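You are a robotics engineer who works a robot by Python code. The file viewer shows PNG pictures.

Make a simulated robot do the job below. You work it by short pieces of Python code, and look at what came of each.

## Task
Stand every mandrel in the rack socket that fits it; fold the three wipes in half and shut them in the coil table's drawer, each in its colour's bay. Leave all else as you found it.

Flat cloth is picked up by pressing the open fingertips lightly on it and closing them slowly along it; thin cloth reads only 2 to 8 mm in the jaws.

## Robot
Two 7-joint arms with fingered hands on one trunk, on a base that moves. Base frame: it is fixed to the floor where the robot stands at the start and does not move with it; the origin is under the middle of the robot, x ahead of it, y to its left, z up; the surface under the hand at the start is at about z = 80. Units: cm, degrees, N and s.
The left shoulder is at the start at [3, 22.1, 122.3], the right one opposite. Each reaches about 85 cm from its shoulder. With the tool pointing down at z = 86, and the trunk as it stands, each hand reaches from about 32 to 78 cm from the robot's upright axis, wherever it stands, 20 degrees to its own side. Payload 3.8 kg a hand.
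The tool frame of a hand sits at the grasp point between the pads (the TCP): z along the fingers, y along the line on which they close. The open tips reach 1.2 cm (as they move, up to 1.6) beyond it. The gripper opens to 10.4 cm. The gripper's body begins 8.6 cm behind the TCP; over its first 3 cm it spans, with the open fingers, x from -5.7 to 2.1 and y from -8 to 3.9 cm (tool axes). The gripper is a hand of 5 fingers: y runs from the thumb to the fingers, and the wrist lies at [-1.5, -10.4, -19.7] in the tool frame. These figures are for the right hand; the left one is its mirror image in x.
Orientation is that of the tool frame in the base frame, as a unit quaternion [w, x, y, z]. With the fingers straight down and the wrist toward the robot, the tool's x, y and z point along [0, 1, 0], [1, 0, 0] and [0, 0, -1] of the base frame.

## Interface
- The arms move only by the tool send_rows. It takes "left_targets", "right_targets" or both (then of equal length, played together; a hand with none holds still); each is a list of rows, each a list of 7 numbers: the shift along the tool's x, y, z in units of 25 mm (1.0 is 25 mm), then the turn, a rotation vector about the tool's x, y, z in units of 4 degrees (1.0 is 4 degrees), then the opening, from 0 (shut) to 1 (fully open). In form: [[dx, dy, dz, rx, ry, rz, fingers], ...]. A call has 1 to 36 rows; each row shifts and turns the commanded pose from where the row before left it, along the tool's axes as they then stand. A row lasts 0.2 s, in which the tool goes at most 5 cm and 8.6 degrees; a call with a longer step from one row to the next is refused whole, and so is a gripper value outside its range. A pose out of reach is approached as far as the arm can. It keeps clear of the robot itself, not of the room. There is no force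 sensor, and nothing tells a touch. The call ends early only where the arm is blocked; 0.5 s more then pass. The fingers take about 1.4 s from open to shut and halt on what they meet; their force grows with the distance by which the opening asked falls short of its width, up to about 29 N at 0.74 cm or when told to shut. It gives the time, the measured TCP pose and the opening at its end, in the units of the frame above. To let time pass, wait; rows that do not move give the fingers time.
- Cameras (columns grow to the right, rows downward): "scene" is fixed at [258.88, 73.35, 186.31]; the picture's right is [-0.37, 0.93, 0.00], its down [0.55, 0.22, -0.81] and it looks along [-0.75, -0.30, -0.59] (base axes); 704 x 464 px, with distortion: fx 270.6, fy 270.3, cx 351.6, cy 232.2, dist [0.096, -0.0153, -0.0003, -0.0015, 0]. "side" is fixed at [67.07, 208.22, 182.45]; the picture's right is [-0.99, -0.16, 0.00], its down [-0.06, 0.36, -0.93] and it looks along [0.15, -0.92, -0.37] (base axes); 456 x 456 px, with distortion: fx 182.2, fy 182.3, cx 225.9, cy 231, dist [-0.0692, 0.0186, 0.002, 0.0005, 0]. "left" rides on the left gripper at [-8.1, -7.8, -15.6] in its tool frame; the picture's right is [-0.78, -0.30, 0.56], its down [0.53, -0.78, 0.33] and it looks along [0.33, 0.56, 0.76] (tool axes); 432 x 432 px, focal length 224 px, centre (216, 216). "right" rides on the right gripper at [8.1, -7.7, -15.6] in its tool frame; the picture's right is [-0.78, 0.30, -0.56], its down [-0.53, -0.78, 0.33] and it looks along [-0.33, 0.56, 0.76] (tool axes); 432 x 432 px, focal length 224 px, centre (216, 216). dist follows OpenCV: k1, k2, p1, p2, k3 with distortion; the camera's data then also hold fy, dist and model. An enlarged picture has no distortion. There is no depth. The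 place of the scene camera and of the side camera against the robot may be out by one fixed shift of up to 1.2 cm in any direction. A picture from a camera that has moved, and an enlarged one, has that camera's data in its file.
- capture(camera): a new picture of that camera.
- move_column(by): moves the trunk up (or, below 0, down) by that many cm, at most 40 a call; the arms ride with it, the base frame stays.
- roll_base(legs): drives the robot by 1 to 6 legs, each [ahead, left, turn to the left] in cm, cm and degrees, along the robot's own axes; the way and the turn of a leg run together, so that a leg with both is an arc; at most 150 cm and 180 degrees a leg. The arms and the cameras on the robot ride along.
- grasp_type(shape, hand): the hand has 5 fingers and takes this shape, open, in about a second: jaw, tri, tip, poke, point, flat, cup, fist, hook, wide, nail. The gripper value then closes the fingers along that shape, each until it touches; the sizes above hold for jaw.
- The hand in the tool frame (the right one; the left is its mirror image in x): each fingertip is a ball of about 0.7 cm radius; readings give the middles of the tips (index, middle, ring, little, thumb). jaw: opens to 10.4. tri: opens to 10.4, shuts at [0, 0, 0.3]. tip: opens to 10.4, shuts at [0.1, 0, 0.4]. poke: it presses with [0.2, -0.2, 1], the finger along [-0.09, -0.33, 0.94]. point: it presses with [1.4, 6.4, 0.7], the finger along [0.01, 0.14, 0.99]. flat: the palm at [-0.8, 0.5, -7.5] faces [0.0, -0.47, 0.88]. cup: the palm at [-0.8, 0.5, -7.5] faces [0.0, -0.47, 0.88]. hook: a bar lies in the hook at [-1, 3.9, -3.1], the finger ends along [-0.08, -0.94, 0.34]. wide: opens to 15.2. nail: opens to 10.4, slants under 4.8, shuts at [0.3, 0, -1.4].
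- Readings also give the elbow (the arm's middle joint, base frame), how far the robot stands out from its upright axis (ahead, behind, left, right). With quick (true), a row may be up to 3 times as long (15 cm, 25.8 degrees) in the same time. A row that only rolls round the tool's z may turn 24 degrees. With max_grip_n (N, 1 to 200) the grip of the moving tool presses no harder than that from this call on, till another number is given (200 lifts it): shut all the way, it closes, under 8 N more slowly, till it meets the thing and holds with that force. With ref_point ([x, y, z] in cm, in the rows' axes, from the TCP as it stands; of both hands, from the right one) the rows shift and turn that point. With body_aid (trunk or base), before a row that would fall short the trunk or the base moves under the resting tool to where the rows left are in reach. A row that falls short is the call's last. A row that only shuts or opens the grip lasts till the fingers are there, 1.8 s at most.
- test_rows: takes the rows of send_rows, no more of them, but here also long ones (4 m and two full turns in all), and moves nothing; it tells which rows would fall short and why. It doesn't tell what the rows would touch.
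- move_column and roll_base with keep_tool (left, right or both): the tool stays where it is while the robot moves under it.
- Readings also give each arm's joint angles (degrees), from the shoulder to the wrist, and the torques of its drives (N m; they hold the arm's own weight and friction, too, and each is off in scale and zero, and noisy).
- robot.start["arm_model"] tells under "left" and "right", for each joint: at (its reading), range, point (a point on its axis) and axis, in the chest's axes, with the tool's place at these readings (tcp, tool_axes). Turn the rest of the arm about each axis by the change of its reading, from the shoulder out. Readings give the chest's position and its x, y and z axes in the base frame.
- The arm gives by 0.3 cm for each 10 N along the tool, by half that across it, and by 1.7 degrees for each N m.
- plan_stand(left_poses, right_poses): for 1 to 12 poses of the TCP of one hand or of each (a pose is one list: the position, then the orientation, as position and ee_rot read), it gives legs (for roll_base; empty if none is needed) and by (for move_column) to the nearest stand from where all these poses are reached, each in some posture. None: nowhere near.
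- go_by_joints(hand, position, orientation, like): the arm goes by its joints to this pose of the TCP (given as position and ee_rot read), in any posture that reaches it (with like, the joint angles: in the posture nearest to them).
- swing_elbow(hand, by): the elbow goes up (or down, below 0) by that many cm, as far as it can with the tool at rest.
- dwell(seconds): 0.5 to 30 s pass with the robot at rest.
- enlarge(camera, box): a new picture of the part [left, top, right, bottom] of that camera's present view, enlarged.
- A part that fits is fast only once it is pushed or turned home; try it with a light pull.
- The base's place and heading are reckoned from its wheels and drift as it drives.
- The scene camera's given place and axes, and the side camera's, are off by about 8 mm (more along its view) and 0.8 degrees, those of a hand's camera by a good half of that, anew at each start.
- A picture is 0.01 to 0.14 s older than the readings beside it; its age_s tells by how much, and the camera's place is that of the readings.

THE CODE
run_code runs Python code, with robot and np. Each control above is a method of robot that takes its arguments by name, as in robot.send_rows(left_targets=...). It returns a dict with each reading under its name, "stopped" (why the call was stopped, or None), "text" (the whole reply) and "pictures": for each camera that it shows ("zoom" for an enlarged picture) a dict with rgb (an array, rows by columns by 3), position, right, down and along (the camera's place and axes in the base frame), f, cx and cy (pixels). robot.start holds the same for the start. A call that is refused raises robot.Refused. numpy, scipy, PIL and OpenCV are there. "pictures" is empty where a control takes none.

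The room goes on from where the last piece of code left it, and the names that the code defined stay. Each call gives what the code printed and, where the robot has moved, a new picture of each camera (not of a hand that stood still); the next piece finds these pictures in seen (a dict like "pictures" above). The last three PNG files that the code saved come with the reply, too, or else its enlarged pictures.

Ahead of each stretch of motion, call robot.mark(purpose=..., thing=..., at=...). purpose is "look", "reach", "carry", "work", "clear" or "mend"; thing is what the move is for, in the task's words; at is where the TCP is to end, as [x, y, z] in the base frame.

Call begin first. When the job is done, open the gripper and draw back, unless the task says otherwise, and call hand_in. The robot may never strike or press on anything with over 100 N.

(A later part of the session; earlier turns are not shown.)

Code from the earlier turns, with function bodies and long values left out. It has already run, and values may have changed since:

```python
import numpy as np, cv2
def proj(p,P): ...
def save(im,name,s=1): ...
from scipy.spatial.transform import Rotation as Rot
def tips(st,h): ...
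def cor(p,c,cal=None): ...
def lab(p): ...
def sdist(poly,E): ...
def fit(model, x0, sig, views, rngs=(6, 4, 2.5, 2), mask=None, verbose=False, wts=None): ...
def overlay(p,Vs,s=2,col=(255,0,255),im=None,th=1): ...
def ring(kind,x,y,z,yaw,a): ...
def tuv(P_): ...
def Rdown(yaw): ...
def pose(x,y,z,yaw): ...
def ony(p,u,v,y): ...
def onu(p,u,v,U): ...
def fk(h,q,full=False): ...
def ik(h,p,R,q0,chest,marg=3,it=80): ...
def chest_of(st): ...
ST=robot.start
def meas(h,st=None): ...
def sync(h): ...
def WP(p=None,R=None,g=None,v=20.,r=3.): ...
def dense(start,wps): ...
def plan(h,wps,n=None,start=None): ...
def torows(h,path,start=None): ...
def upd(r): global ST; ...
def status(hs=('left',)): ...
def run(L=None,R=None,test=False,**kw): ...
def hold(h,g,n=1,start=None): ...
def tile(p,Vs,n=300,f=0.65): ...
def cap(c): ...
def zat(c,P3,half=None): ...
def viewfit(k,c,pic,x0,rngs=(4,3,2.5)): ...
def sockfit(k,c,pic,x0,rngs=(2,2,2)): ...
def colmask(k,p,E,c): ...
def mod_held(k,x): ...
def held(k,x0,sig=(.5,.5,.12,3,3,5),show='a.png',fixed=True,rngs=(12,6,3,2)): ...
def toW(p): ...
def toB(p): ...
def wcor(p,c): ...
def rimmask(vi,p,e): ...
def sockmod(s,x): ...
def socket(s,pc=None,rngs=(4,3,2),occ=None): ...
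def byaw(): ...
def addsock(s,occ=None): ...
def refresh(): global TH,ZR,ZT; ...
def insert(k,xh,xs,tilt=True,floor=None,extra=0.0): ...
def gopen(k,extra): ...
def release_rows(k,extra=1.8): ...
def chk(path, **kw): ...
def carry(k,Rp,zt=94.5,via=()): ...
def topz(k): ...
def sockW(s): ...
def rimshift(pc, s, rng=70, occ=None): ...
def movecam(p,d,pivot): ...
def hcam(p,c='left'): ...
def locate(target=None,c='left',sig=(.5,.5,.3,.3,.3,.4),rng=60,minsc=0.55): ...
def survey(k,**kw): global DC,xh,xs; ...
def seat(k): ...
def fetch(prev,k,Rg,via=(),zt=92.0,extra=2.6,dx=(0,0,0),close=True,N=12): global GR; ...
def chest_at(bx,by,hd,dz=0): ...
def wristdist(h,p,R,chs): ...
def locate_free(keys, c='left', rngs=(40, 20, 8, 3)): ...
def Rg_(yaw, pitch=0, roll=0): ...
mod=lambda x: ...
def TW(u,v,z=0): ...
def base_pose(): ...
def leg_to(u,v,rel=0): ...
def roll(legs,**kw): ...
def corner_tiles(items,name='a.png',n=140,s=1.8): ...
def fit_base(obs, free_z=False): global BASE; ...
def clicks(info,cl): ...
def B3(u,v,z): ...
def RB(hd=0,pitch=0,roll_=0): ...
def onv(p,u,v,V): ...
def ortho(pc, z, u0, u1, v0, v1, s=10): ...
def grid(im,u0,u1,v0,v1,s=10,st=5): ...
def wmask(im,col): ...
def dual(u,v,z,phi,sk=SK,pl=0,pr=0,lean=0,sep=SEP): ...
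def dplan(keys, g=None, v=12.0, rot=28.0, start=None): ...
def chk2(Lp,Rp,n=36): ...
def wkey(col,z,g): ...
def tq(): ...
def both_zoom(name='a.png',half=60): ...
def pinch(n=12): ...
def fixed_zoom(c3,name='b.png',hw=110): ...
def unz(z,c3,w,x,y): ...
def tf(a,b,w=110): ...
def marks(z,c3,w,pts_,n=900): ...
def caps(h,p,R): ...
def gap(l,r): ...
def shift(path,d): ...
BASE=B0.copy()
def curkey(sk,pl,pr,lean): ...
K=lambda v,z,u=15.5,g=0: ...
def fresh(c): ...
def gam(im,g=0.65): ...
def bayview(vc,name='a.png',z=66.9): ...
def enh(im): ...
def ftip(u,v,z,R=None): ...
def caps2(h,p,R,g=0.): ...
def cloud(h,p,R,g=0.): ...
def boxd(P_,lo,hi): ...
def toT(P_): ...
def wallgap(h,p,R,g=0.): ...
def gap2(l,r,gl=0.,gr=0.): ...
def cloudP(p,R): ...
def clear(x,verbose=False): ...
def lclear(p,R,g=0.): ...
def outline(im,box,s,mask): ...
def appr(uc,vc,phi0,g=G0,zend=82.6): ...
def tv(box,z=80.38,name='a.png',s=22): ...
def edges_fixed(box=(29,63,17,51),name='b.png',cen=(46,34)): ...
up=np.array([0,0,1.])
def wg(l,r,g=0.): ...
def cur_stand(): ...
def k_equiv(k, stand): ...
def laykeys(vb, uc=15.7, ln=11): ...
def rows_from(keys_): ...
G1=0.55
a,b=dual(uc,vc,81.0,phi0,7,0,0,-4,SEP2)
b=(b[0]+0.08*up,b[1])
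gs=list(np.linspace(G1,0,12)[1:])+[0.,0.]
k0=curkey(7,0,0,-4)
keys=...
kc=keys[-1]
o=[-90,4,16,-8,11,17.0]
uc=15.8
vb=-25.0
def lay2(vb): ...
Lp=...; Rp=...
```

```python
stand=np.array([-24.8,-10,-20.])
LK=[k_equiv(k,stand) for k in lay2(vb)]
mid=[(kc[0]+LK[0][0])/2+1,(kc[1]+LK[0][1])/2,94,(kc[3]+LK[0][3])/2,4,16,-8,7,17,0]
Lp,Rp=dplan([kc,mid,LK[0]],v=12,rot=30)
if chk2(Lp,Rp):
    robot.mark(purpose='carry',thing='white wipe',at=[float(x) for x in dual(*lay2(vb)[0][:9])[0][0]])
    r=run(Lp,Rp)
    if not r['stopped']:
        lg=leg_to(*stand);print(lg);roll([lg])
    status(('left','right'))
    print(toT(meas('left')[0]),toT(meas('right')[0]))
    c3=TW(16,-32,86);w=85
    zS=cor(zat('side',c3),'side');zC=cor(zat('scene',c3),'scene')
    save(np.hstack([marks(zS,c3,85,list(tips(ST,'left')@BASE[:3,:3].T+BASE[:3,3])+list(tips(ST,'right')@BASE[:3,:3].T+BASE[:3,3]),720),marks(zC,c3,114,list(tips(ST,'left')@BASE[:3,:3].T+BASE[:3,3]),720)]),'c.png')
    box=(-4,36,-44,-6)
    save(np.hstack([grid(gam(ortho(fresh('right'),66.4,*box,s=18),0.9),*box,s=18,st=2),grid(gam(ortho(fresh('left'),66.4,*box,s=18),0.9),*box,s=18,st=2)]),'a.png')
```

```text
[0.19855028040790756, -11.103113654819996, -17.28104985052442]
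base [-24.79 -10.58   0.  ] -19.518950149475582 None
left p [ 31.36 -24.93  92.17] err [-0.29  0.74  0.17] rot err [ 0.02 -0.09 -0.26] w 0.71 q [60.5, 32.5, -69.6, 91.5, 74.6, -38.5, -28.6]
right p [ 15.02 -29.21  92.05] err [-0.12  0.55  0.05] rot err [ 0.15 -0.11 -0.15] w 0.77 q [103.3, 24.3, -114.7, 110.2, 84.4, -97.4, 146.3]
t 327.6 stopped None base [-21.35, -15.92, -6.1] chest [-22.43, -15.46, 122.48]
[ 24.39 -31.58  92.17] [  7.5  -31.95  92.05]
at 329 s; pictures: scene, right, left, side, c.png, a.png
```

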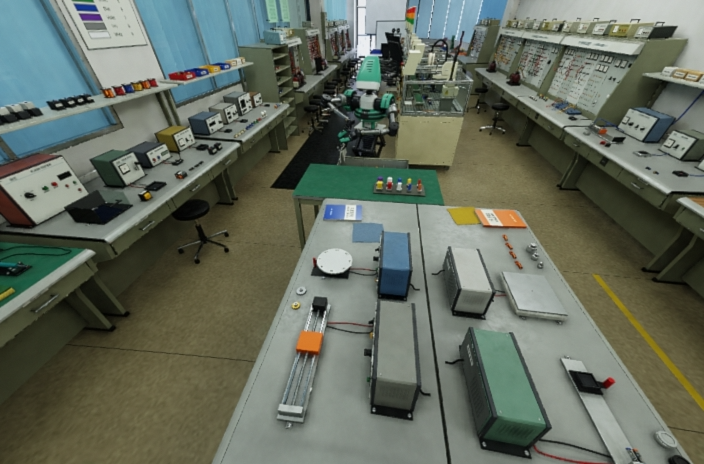

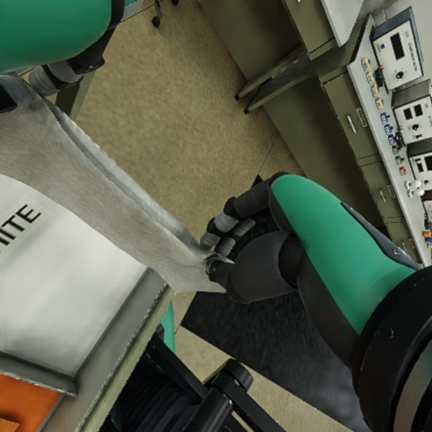

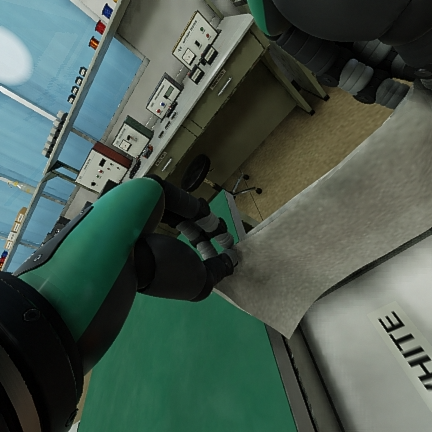

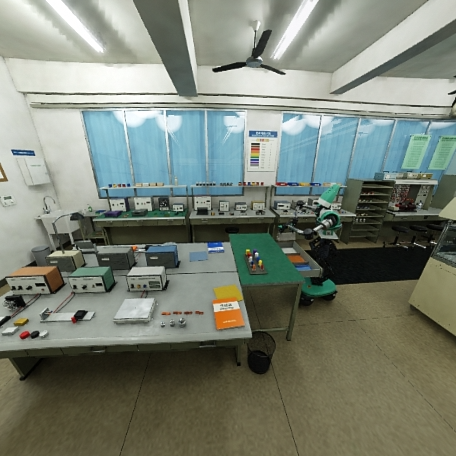

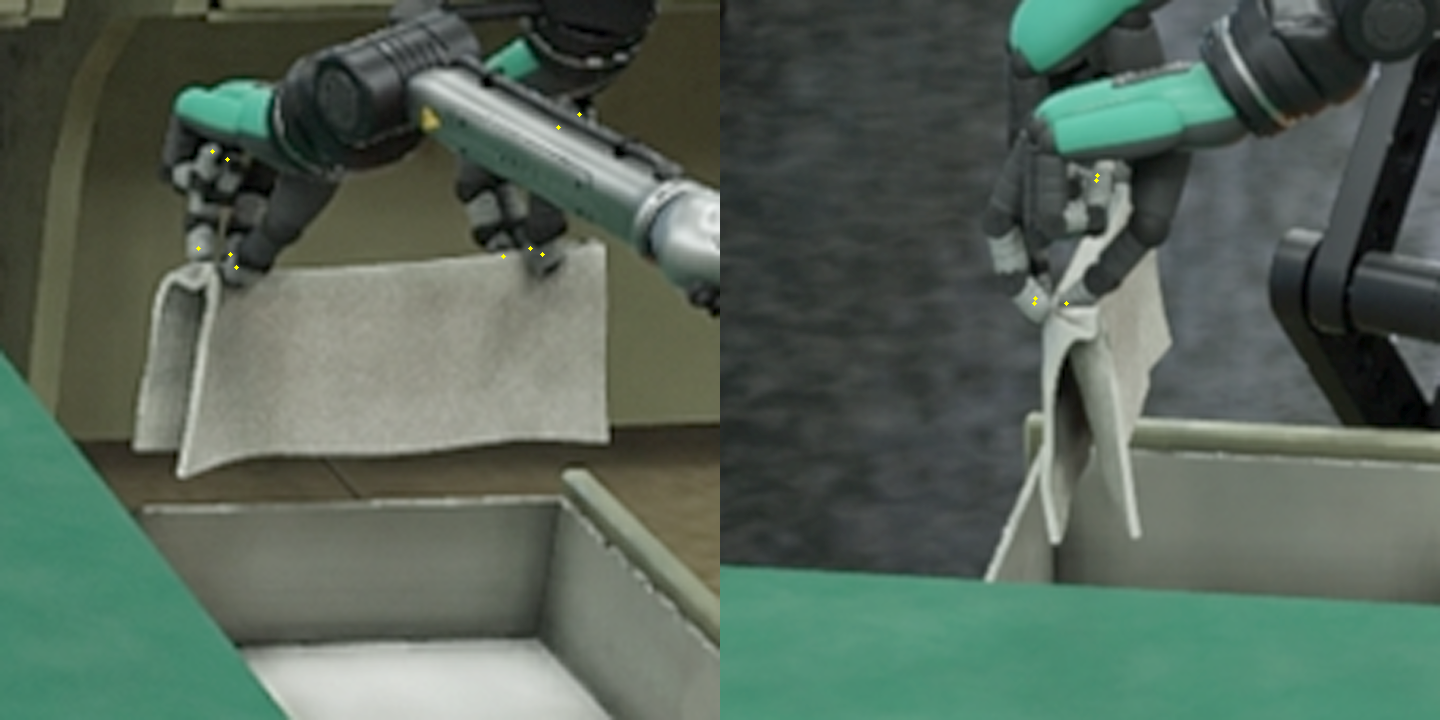

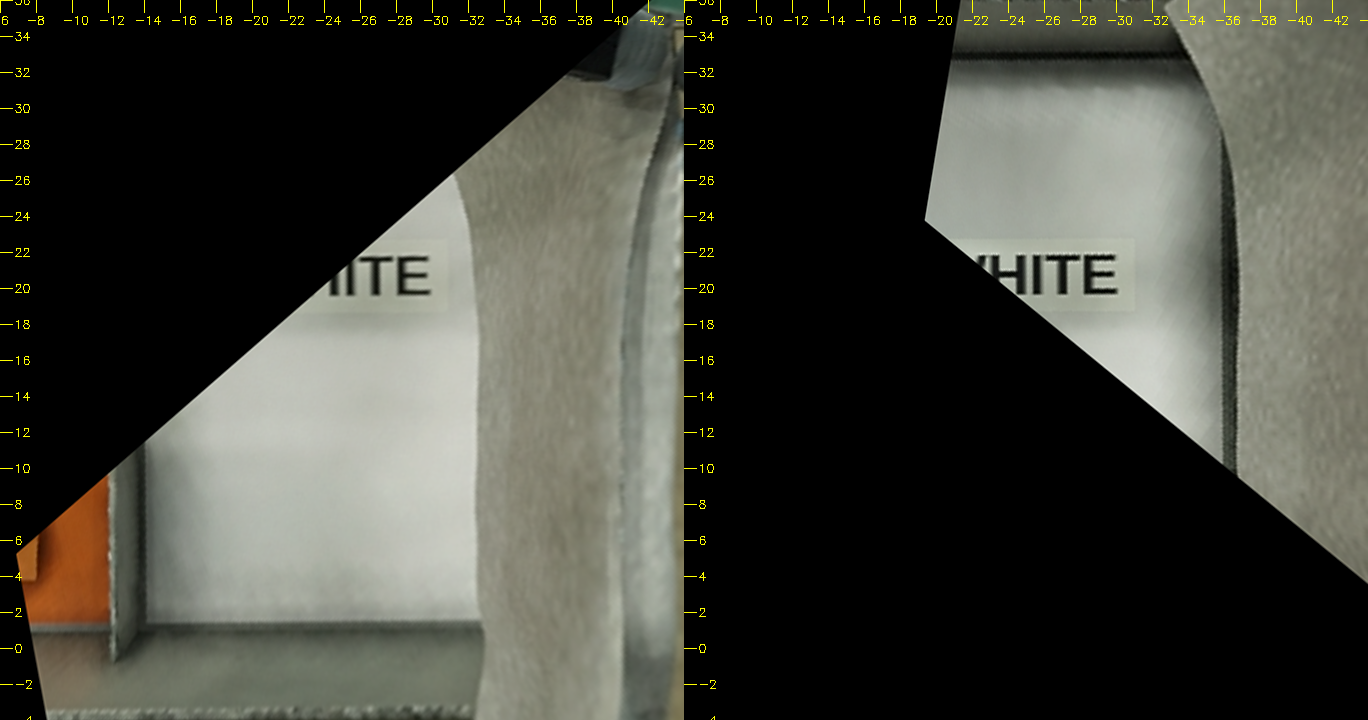

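```python
print('far top',tf((135,449),(1056,542),85),'far lower',tf((180,477),(1136,538),85))
print('near lower',tf((609,442),(1171,345),85),tf((609,442),(1153,368),85))
for v_,z_ in((-21.8,68.9),(-20.5,69.6),(-20,70.0),(-19,70.4)):
    l,r=dual(uc,v_,z_,*o);print(v_,z_,wg(l,r,0.0)['d2'],wg(l,r,0.24)['d2'])
for v_,z_ in((-33.5,77.5),(-34,77.5),(-34,76.5),(-31,76)):
    l,r=dual(uc,v_,z_,*o);print(v_,z_,wg(l,r,0.0))
```

```text
far top (array([ 28.13, -31.3 ,  81.25]), array([0., 0.])) far lower (array([ 27.02, -27.43,  81.26]), array([0.06, 0.06]))
near lower (array([  2.54, -29.2 ,  81.77]), array([0.07, 0.07])) (array([  2.02, -30.38,  80.73]), array([0.55, 0.55]))
-21.8 68.9 1.9 1.3
-20.5 69.6 1.1 0.6
-20 70.0 1.1 0.7
-19 70.4 1.1 0.8
-33.5 77.5 {'left': 49.4, 'right': 3.4, 'front': 5.1, 'table': 2.5, 'd1': 31.9, 'd2': 16.3}
-34 77.5 {'left': 49.8, 'right': 3.0, 'front': 5.1, 'table': 2.5, 'd1': 32.3, 'd2': 16.7}
-34 76.5 {'left': 49.5, 'right': 2.4, 'front': 4.2, 'table': 1.7, 'd1': 31.6, 'd2': 16.2}
-31 76 {'left': 46.5, 'right': 3.0, 'front': 3.7, 'table': 1.4, 'd1': 29.0, 'd2': 13.4}
at 329 s; pictures: none, as the robot has not moved
```

```python
sync('left');sync('right')
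k0=curkey(4,16,-8,11);print(np.round(k0,2))
o=[-90,4,16,-8,11,16.95];uc=15.85
keys=[k0]+[[uc,v_,z_]+o+[0] for v_,z_ in((-32.4,85.5),(-34.5,80.5),(-34.6,76.4),(-30.5,76.3),(-27,75.1),(-23.6,72.8),(-21.3,70.7),(-20.1,69.7))]
Lp,Rp=dplan(keys,v=8)
W_=[wg(l,r) for l,r in zip(Lp,Rp)];print({k:min(w[k] for w in W_) for k in W_[0]},min(gap(l,r) for l,r in zip(Lp,Rp)))
print([tuple(toT(l[0])[1:].round(1)) for l in Lp])
if chk2(Lp,Rp):
    robot.mark(purpose='carry',thing='white wipe',at=[float(x) for x in Lp[-1][0]])
    run(Lp,Rp);status(('left','right'))
    for h in('left','right'): print(h,toT(tips(ST,h))[[0,1,4]].round(2))
    bayview(-25,'b.png')
    save(np.hstack([gam(cap('left')['rgb'],0.9),gam(cap('right')['rgb'],0.9)]),'a.png',1.8)
```

```text
[ 15.95 -31.76  92.11 -88.74   4.    16.    -8.    11.    16.89   0.  ]
{'left': 34.2, 'right': 2.6, 'front': 1.0, 'table': 0.7, 'd1': 16.8, 'd2': 0.9} 1.605100045719495
[(np.float64(-31.7), np.float64(91.3)), (np.float64(-31.9), np.float64(89.8)), (np.float64(-32.1), np.float64(88.2)), (np.float64(-32.3), np.float64(86.6)), (np.float64(-32.7), np.float64(85.1)), (np.float64(-33.2), np.float64(83.5)), (np.float64(-33.8), np.float64(82.1)), (np.float64(-34.3), np.float64(80.5)), (np.float64(-34.5), np.float64(79.0)), (np.float64(-34.4), np.float64(77.4)), (np.float64(-33.2), np.float64(76.4)), (np.float64(-31.6), np.float64(76.3)), (np.float64(-30.0), np.float64(76.1)), (np.float64(-28.5), np.float64(75.6)), (np.float64(-27.0), np.float64(75.0)), (np.float64(-25.6), np.float64(74.2)), (np.float64(-24.3), np.float64(73.3)), (np.float64(-23.1), np.float64(72.3)), (np.float64(-21.9), np.float64(71.2)), (np.float64(-20.7), np.float64(70.2)), (np.float64(-20.1), np.float64(69.7))]
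left p [ 28.48 -13.84  69.54] err [-0.15 -0.06 -0.16] rot err [ 0.01  0.22 -0.05] w 0.7 q [34.2, 32.4, -60.2, 69.6, 103.9, -29.4, -85.7]
right p [ 12.12 -17.75  69.66] err [-0.03 -0.04 -0.04] rot err [-0.05  0.23  0.03] w 0.76 q [65.7, -1.6, -114.6, 72.1, 61.9, -91.3, 149.1]
t 333.6 stopped None base [-21.35, -15.92, -6.1] chest [-22.45, -15.47, 122.52]
left [[ 23.28 -21.38  69.31]
 [ 25.19 -21.1   69.77]
 [ 23.59 -19.66  69.19]]
right [[  8.1  -20.99  69.04]
 [  6.53 -21.27  69.34]
 [  6.76 -19.36  69.78]]
at 334 s; pictures: scene, right, left, side, b.png, a.png
```

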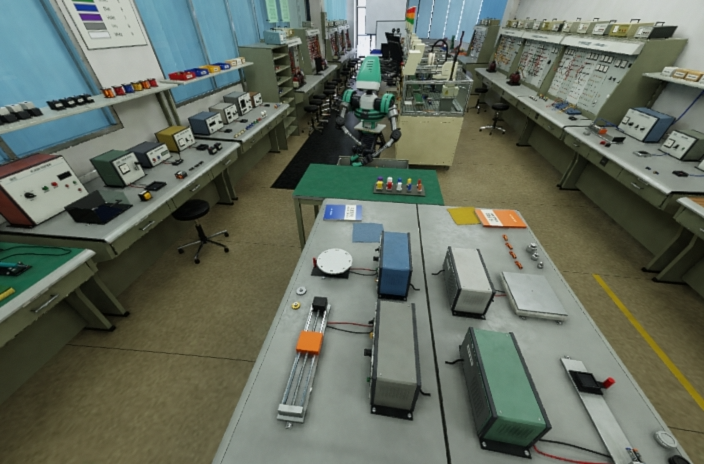

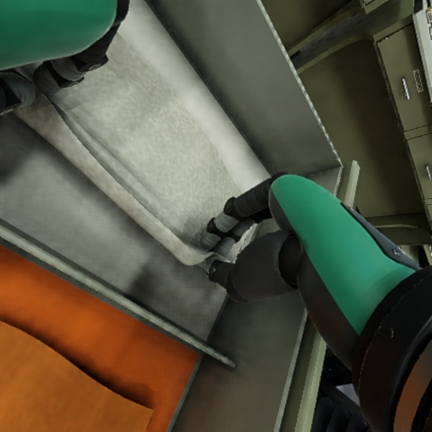

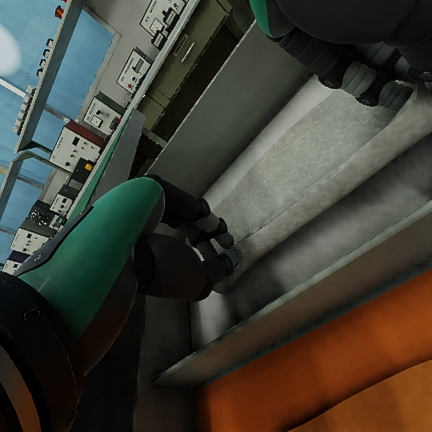

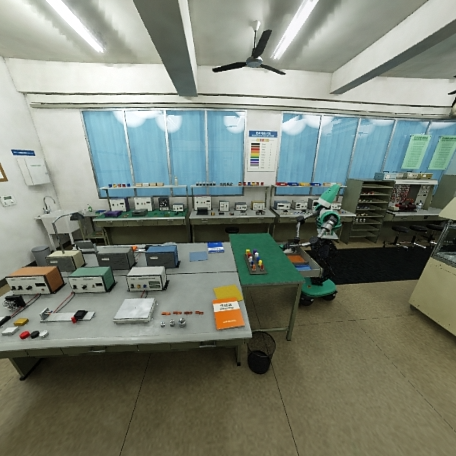

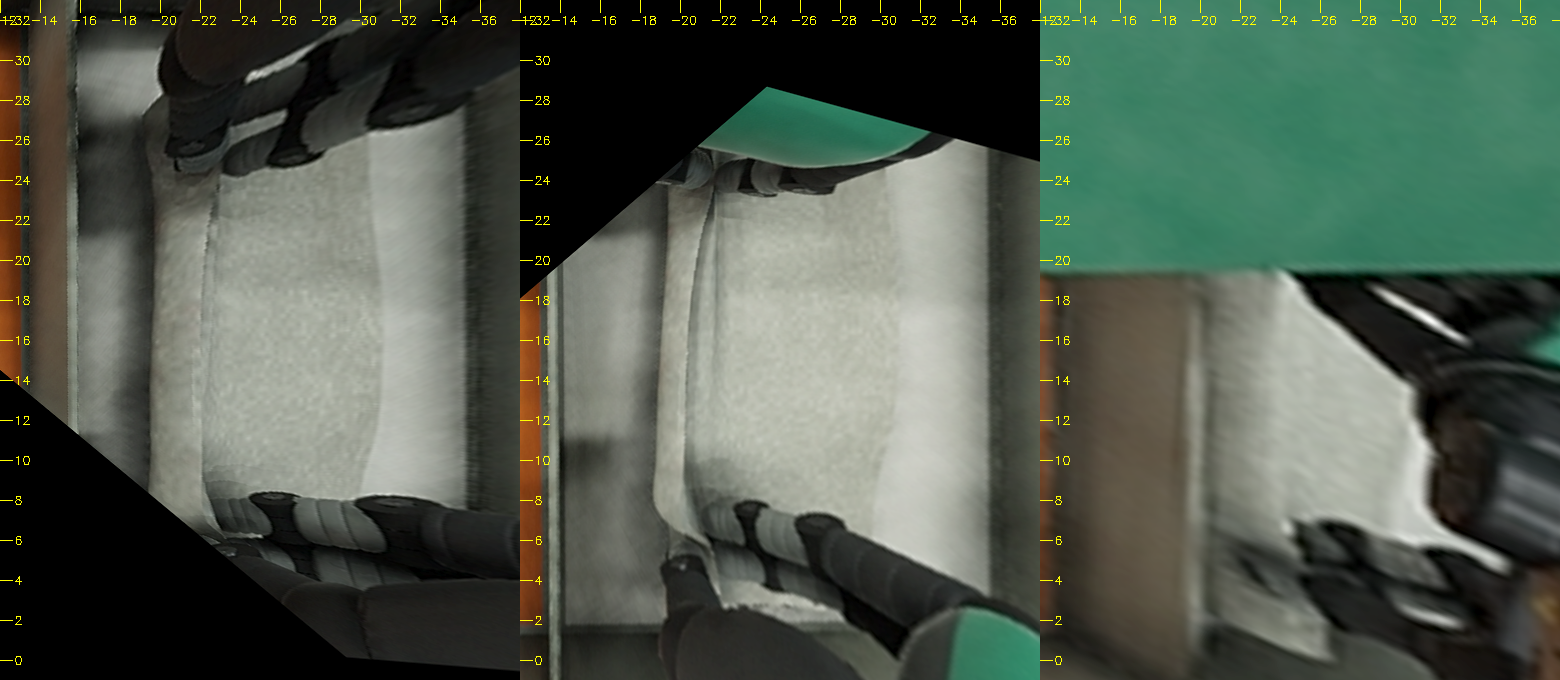

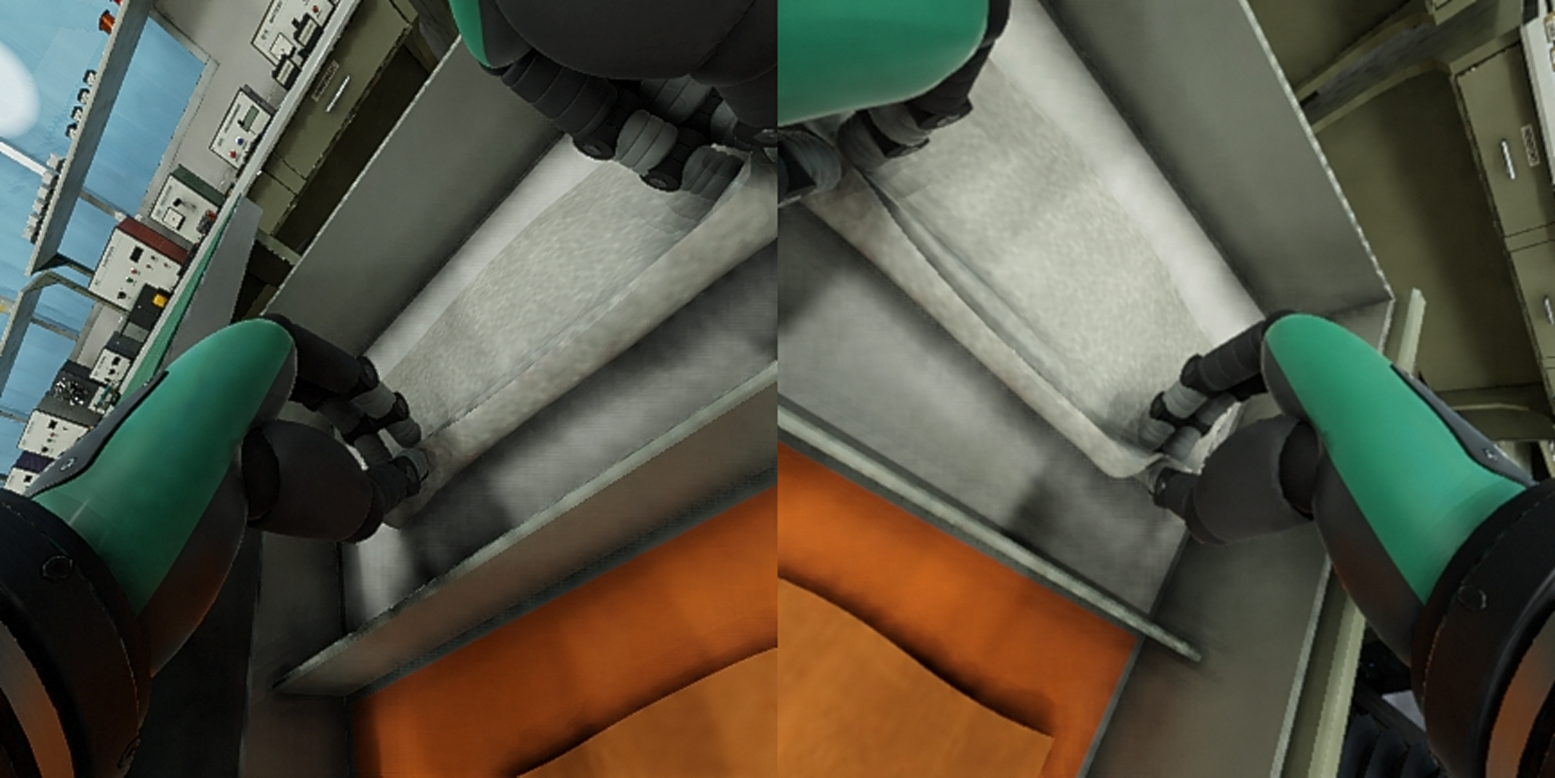

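```python
rel=[[uc,-20.15,69.7]+o+[0.12],[uc,-20.1,69.65]+o+[0.18],[uc,-19.9,69.7]+o+[0.21],[uc,-19.5,69.85]+o+[0.21],[uc,-18.9,70.15]+o+[0.21],[uc,-18.3,70.5]+o+[0.21]]
L1,R1=rows_from(rel)
st=cur_stand();hd=st[2];cen=st[:2]+39*np.array([np.cos(np.radians(hd)),np.sin(np.radians(hd))])
L2,R2_=dplan([rel[-1],[uc,-17.6,71.6]+o+[0.21],[uc,-17.6,74]+o+[0.21],[uc+0.2,-18.2,78.5,-81,4,16,-8,9,17,0.24],[14.5,-20.5,85.5,-52,5,12,-6,3,19,0.28],[cen[0],cen[1],88,hd,4,0,0,0,26,0.32]],v=12,rot=32)
Lp,Rp=L1+L2,R1+R2_
W_=[wg(l,r,l[2]) for l,r in zip(Lp,Rp)];print({k:min(w[k] for w in W_) for k in W_[0]},min(gap(l,r) for l,r in zip(Lp,Rp)))
if chk2(Lp,Rp) and min(min(w.values()) for w in W_)>0.1:
    robot.mark(purpose='clear',thing='white wipe',at=[float(x) for x in Lp[-1][0]])
    run(Lp,Rp);status(('left','right'))
    bayview(-25,'a.png')
    save(np.hstack([gam(zat(c,B3(16,-24,67),110)['rgb'],1.1) for c in('left','right')]),'b.png',1.8)
```

```text
{'left': 32.5, 'right': 10.4, 'front': 1.0, 'table': 0.8, 'd1': 16.3, 'd2': 0.4} 1.646313655676213
left p [18.73 -7.19 87.92] err [-0.08 -0.05 -0.08] rot err [ 0.15 -0.18  0.03] w 3.22 q [20.7, 47.5, -45.4, 132.9, 15.0, -82.0, 55.9]
right p [ 15.96 -33.18  88.08] err [-0.09 -0.19  0.08] rot err [-0.08  0.08  0.16] w 3.45 q [97.1, 55.4, -123.1, 133.2, 28.7, -64.2, 94.5]
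t 339.5 stopped None base [-21.35, -15.92, -6.1] chest [-22.44, -15.51, 122.44]
at 340 s; pictures: scene, right, left, side, a.png, b.png
```

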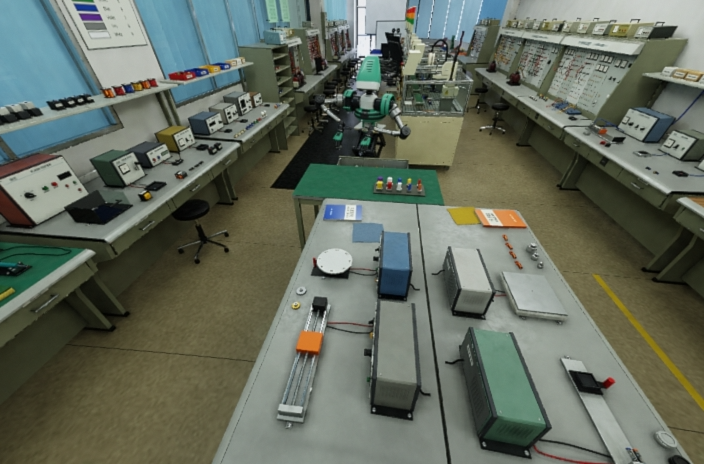

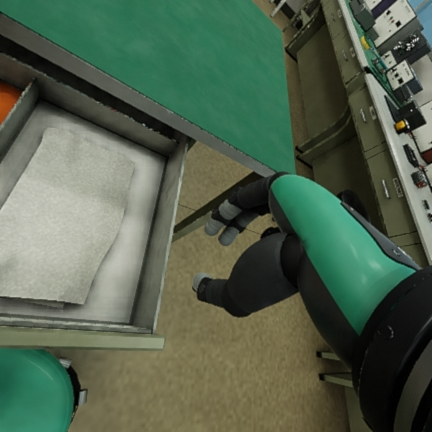

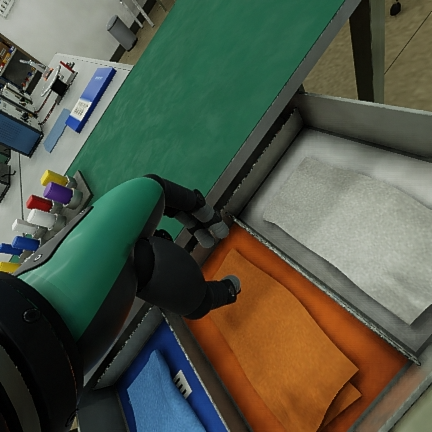

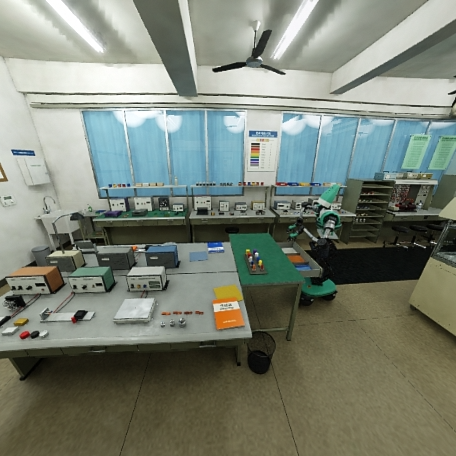

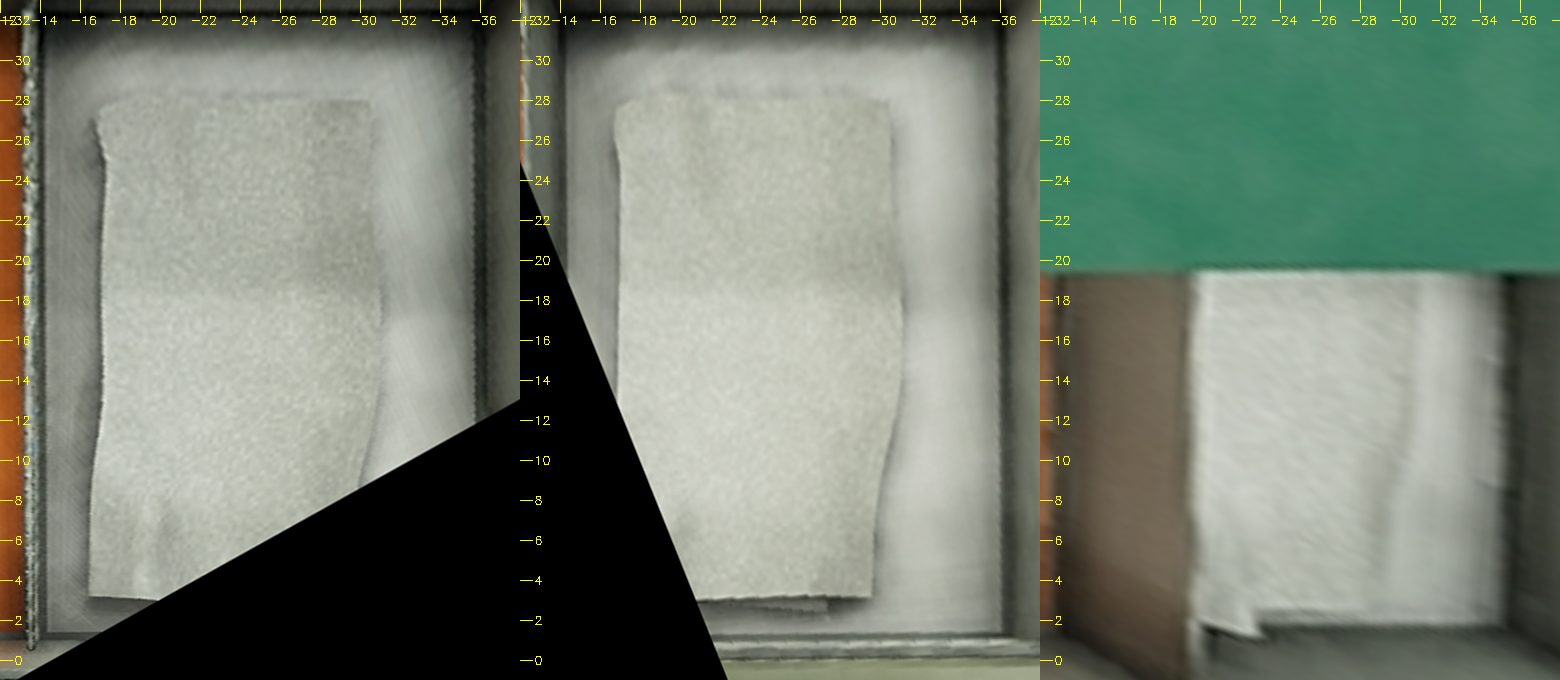

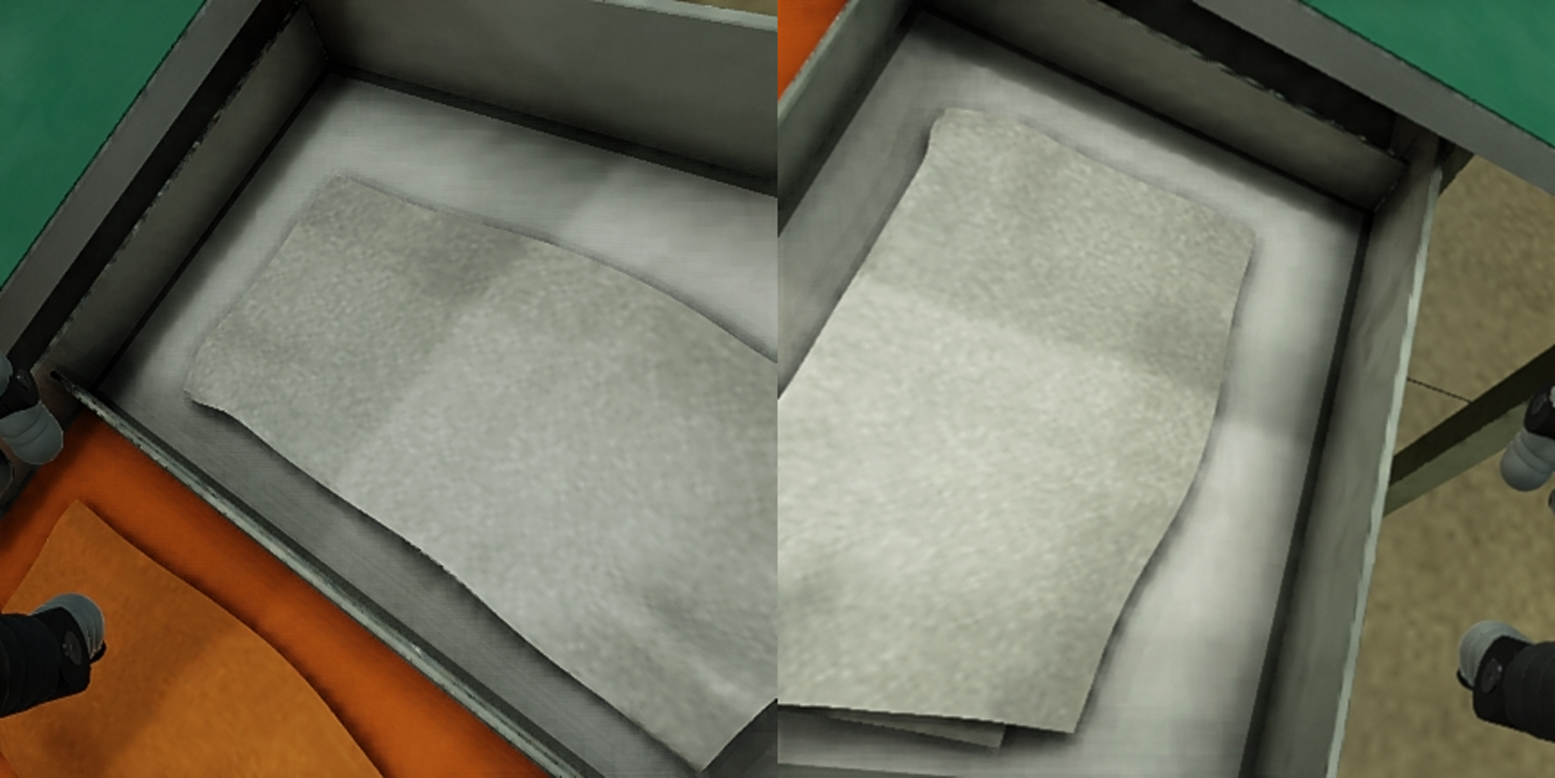

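```python
def pose_equiv(u,v,z,hd,pt,ro,stand):
    k=k_equiv([u,v,z,hd],stand);return B3(*k[:3]),RB(k[3],pt,ro)
def legclear(p,R,g=0.3):
    b_,h_=base_pose();P_,r_=cloud('left',p,R,g);Q=(P_-b_)@Rot.from_euler('z',h_,degrees=True).as_matrix()
    return float((boxd(Q,(-17,-15,40),(15,15,100))-r_).min())
for stand in (np.array([-28,-31,0.]),np.array([-27,-33,0.]),np.array([-30,-30,0.])):
    for PT in (60,):
        E=lambda u,v,z,hd,pt: pose_equiv(u,v,z,hd,pt,0,stand)
        d=np.array([np.sin(np.radians(PT)),0,-np.cos(np.radians(PT))]);H=np.array([-3.6,-2.1,70.3])
        w=[WP(*E(0,-4,87,0,25),0.3,v=22,r=5),WP(*E(-10.5,-2.1,79,0,52),0.3,v=22,r=3),WP(*E(*(H-5*d),0,PT),0.3,v=12,r=1.5),WP(*E(*H,0,PT),0.3,v=6,r=0),WP(*E(27.8,-2.1,70.3,0,PT),0.,v=12,r=0),WP(*E(20,-2.1,73,0,PT),0.4,v=12)]
        Lp=plan('left',w);print(stand,PT,len(Lp),round(min(legclear(*l) for l in Lp),1),chk(Lp))
```

```text
left hand would fall short: row 3, 4, 5, 6, 7, 8, 29, 30 (row 3: joint 4 at its end (1 is at the shoulder); short by 1.1 cm and 1.0 degrees; another posture of the arm reaches the last pose; with body_aid the robot looks for a place from which the rows are in reach)
left fingertips at the last pose, as now bent (base frame): [[30.8, 6.7, 74.8], [31.0, 8.4, 74.7], [24.5, 10.7, 75.1], [24.0, 11.9, 75.4], [28.4, 7.8, 70.7]]
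[-28. -31.   0.] 60 35 0.5 False
left hand would fall short: row 3, 4, 5, 6, 7, 8, 9, 30, 31 (row 3: joint 4 at its end (1 is at the shoulder); short by 0.8 cm and 1.0 degrees; another posture of the arm reaches the last pose; with body_aid the robot looks for a place from which the rows are in reach)
left fingertips at the last pose, as now bent (base frame): [[30.1, 8.8, 74.9], [30.2, 10.5, 74.8], [23.7, 12.8, 75.2], [23.3, 14.0, 75.4], [27.7, 9.9, 70.8]]
[-27. -33.   0.] 60 36 0.9 False
left hand would fall short: row 3, 4, 5, 6, 7, 8, 29, 30 (row 3: joint 4 at its end (1 is at the shoulder); short by 0.7 cm and 1.0 degrees; another posture of the arm reaches the last pose; with body_aid the robot looks for a place from which the rows are in reach)
left fingertips at the last pose, as now bent (base frame): [[32.8, 5.4, 74.8], [32.9, 7.1, 74.7], [26.4, 9.4, 75.1], [26.0, 10.7, 75.3], [30.4, 6.5, 70.7]]
[-30. -30.   0.] 60 35 0.2 False
at 340 s; pictures: scene, side
```

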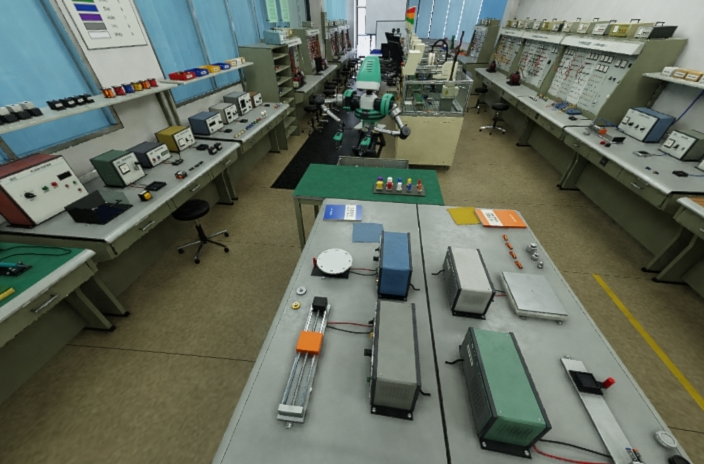

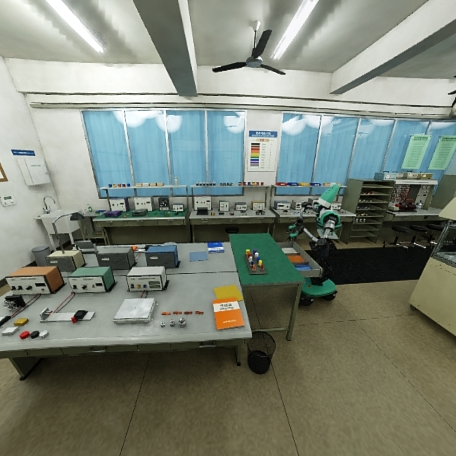

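```python
def shutpath(stand,PT):
    E=lambda u,v,z,hd,pt: pose_equiv(u,v,z,hd,pt,0,stand)
    d=np.array([np.sin(np.radians(PT)),0,-np.cos(np.radians(PT))]);H=np.array([-3.6,-2.1,70.3])
    return [WP(*E(9,-5,84,0,28),0.3,v=22,r=5),WP(*E(-5,-1,82,0,55),0.3,v=22,r=3),WP(*E(-10,-2.1,76,0,PT),0.3,v=18,r=2),WP(*E(*(H-4*d),0,PT),0.3,v=12,r=1.5),WP(*E(*H,0,PT),0.3,v=6,r=0),WP(*E(27.8,-2.1,70.3,0,PT),0.,v=12,r=0),WP(*E(20,-2.1,73,0,PT),0.4,v=12)]
for stand in (np.array([-24,-35,0.]),np.array([-24,-33,0.])):
    for PT in (60,65):
        Lp=plan('left',shutpath(stand,PT));print(stand,PT,len(Lp),round(min(legclear(*l) for l in Lp),1),chk(Lp))
```

```text
[-24. -35.   0.] 60 36 4.1 True
[-24. -35.   0.] 65 36 4.1 True
[-24. -33.   0.] 60 35 2.6 True
[-24. -33.   0.] 65 35 2.6 True
at 340 s; pictures: scene, side
```

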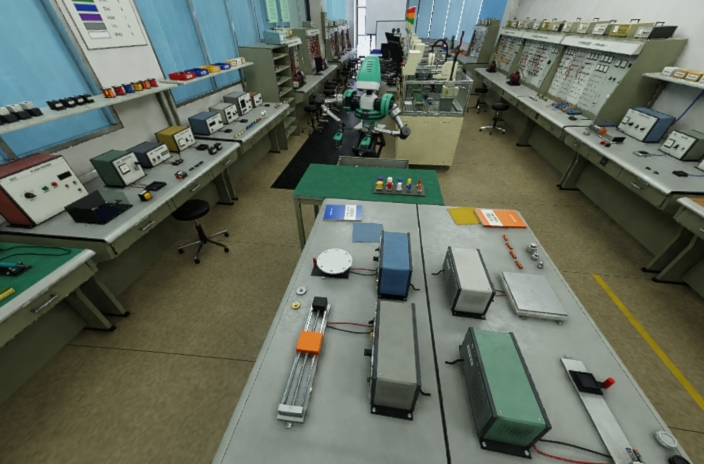

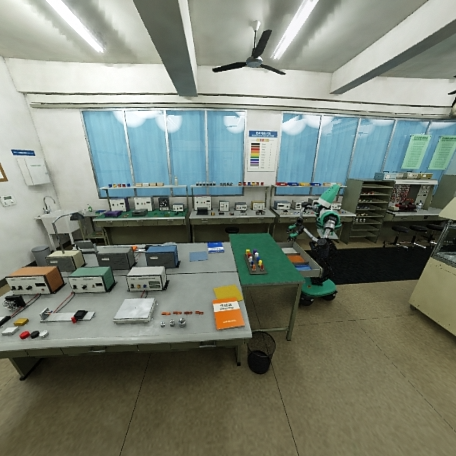

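```python
stand=np.array([-24,-35,0.]);PT=62
lg=leg_to(*stand);print(lg)
robot.mark(purpose='reach',thing='drawer handle',at=[float(x) for x in B3(-7.1,-2.1,72.2)])
r=roll([lg]);sync('left');sync('right')
if not r['stopped']:
    w=shutpath(cur_stand(),PT)
    Lp=plan('left',w[:4])
    print([wallgap('left',*l)['front'] for l in Lp],min(legclear(*l) for l in Lp),[toT(l[0]).round(1).tolist() for l in Lp[-6:]])
    if chk(Lp+plan('left',w[4:],start=Lp[-1])) and min(wallgap('left',*l)['front'] for l in Lp)>1.5:
        run(Lp);status(('left',))
        Hb=[TW(-3.6,v_,70.3) for v_ in(-7.4,-2.1,3.2)]
        zl=hcam(zat('left',toB(Hb[1]),90),'left');im=gam(zl['rgb'],0.8).copy();im=cv2.resize(im,None,fx=2,fy=2,interpolation=cv2.INTER_CUBIC)
        for p_ in Hb: cv2.circle(im,tuple(int(x) for x in proj(zl,p_)[0]*2),4,(255,0,255),-1)
        save(im,'a.png')
        c3=TW(-5,-2,72);zS=cor(zat('side',c3),'side')
        save(marks(zS,c3,70,Hb+list(tips(ST,'left')@BASE[:3,:3].T+BASE[:3,3]),800),'b.png')
```

```text
[4.941507640926033, -24.047435572944188, 19.518950149475582]
base [-23.73 -34.72   0.  ] -0.5189501494755824 None
[15.1, 14.0, 12.5, 10.8, 9.1, 6.9, 5.2, 4.6, 5.7, 7.1, 8.9, 8.8, 7.4, 6.7] 3.7057331971053666 [[-4.0, -1.4, 81.9], [-6.8, -1.4, 79.8], [-9.0, -1.9, 77.2], [-9.0, -2.1, 74.6], [-7.7, -2.1, 73.0], [-7.1, -2.1, 72.2]]
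left p [-5.94 -3.67 72.17] err [ 0.2  -0.1  -0.01] rot err [-0.1  -0.41 -0.25] w 3.12 q [-25.2, 51.1, -60.3, 77.3, -111.8, -97.0, 158.8]
t 344.6 stopped None base [-14.73, -39.14, 12.9] chest [-16.14, -39.52, 122.46]
at 345 s; pictures: scene, right, left, side, a.png, b.png
```

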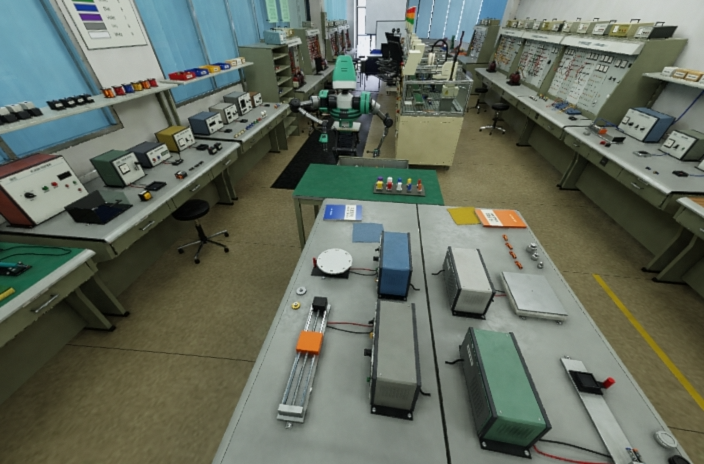

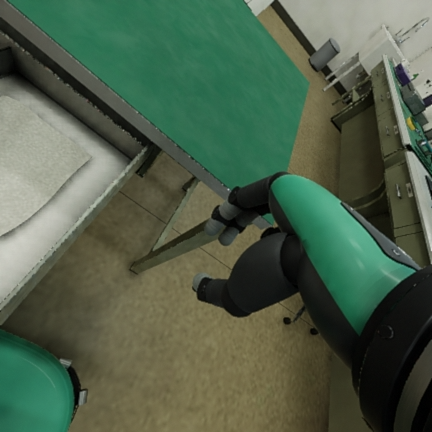

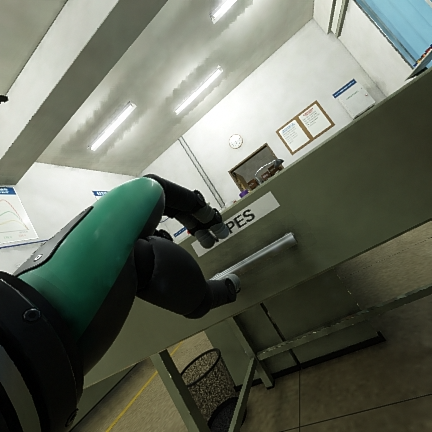

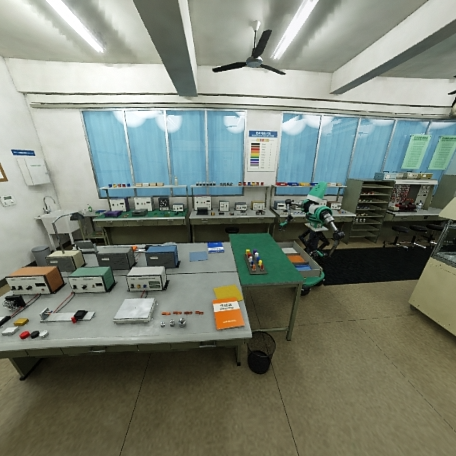

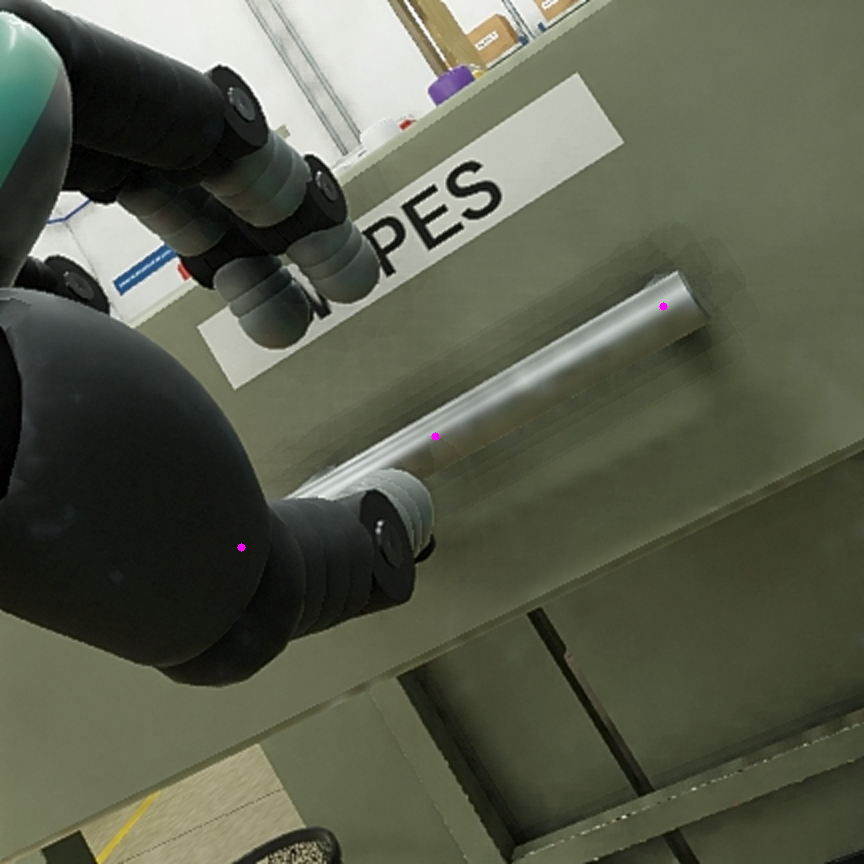

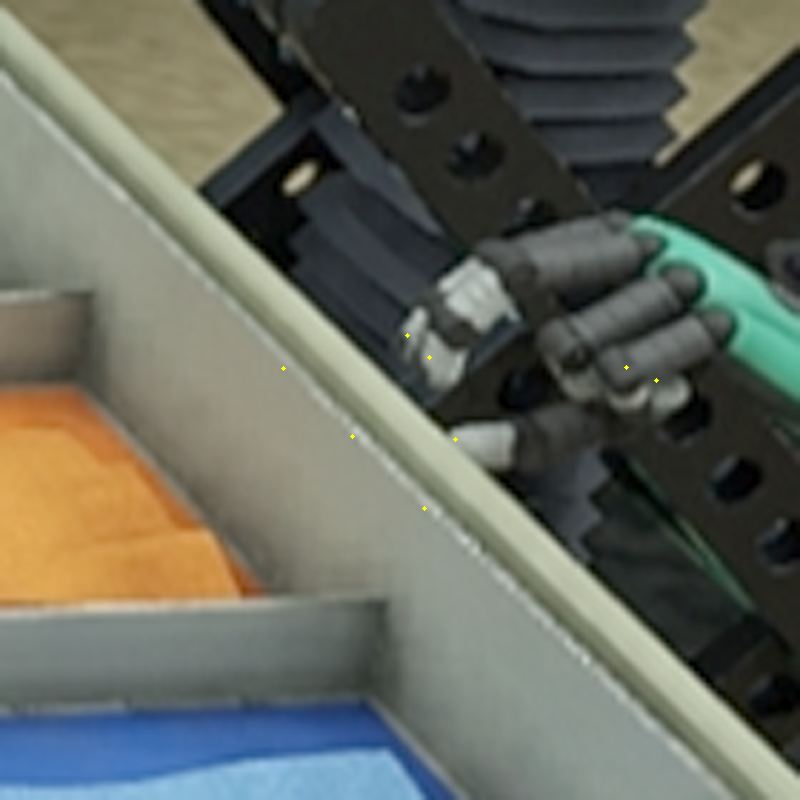

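```python
sync('left')
Rh=RB(0,PT,0);H0=B3(-3.6,-2.3,70.3)
robot.mark(purpose='reach',thing='drawer handle',at=[float(x) for x in H0])
Lp=plan('left',[WP(H0,Rh,0.28,v=6)])
Lp+= [(H0,Rh,g) for g in(0.15,0.0,0.0)]
run(Lp,max_grip_n=20);status(('left',))
if 0.6<ST['left_gripper_width']<1.6:
    H1=B3(26.6,-2.3,70.3)
    robot.mark(purpose='work',thing='drawer',at=[float(x) for x in H1])
    Lp=plan('left',[WP(B3(-1,-2.3,70.3),Rh,0.,v=5,r=1),WP(B3(23.5,-2.3,70.3),Rh,0.,v=10,r=1),WP(H1,Rh,0.,v=5)])
    run(Lp);status(('left',));print(toT(meas('left')[0]),tq()[0])
    save(np.hstack([gam(zat('left',meas('left')[0],70)['rgb'],0.8),gam(cap('right')['rgb'],0.8)]),'a.png',1.8)
```

```text
left p [-2.54 -3.06 70.2 ] err [ 0.12 -0.11 -0.1 ] rot err [-0.17  0.19  0.23] w 0.49 q [-20.5, 48.2, -59.7, 73.2, -111.1, -92.5, 160.4]
t 348.2 stopped None base [-14.73, -39.14, 12.9] chest [-15.98, -39.45, 122.57]
at 348 s; pictures: scene, left, side
```

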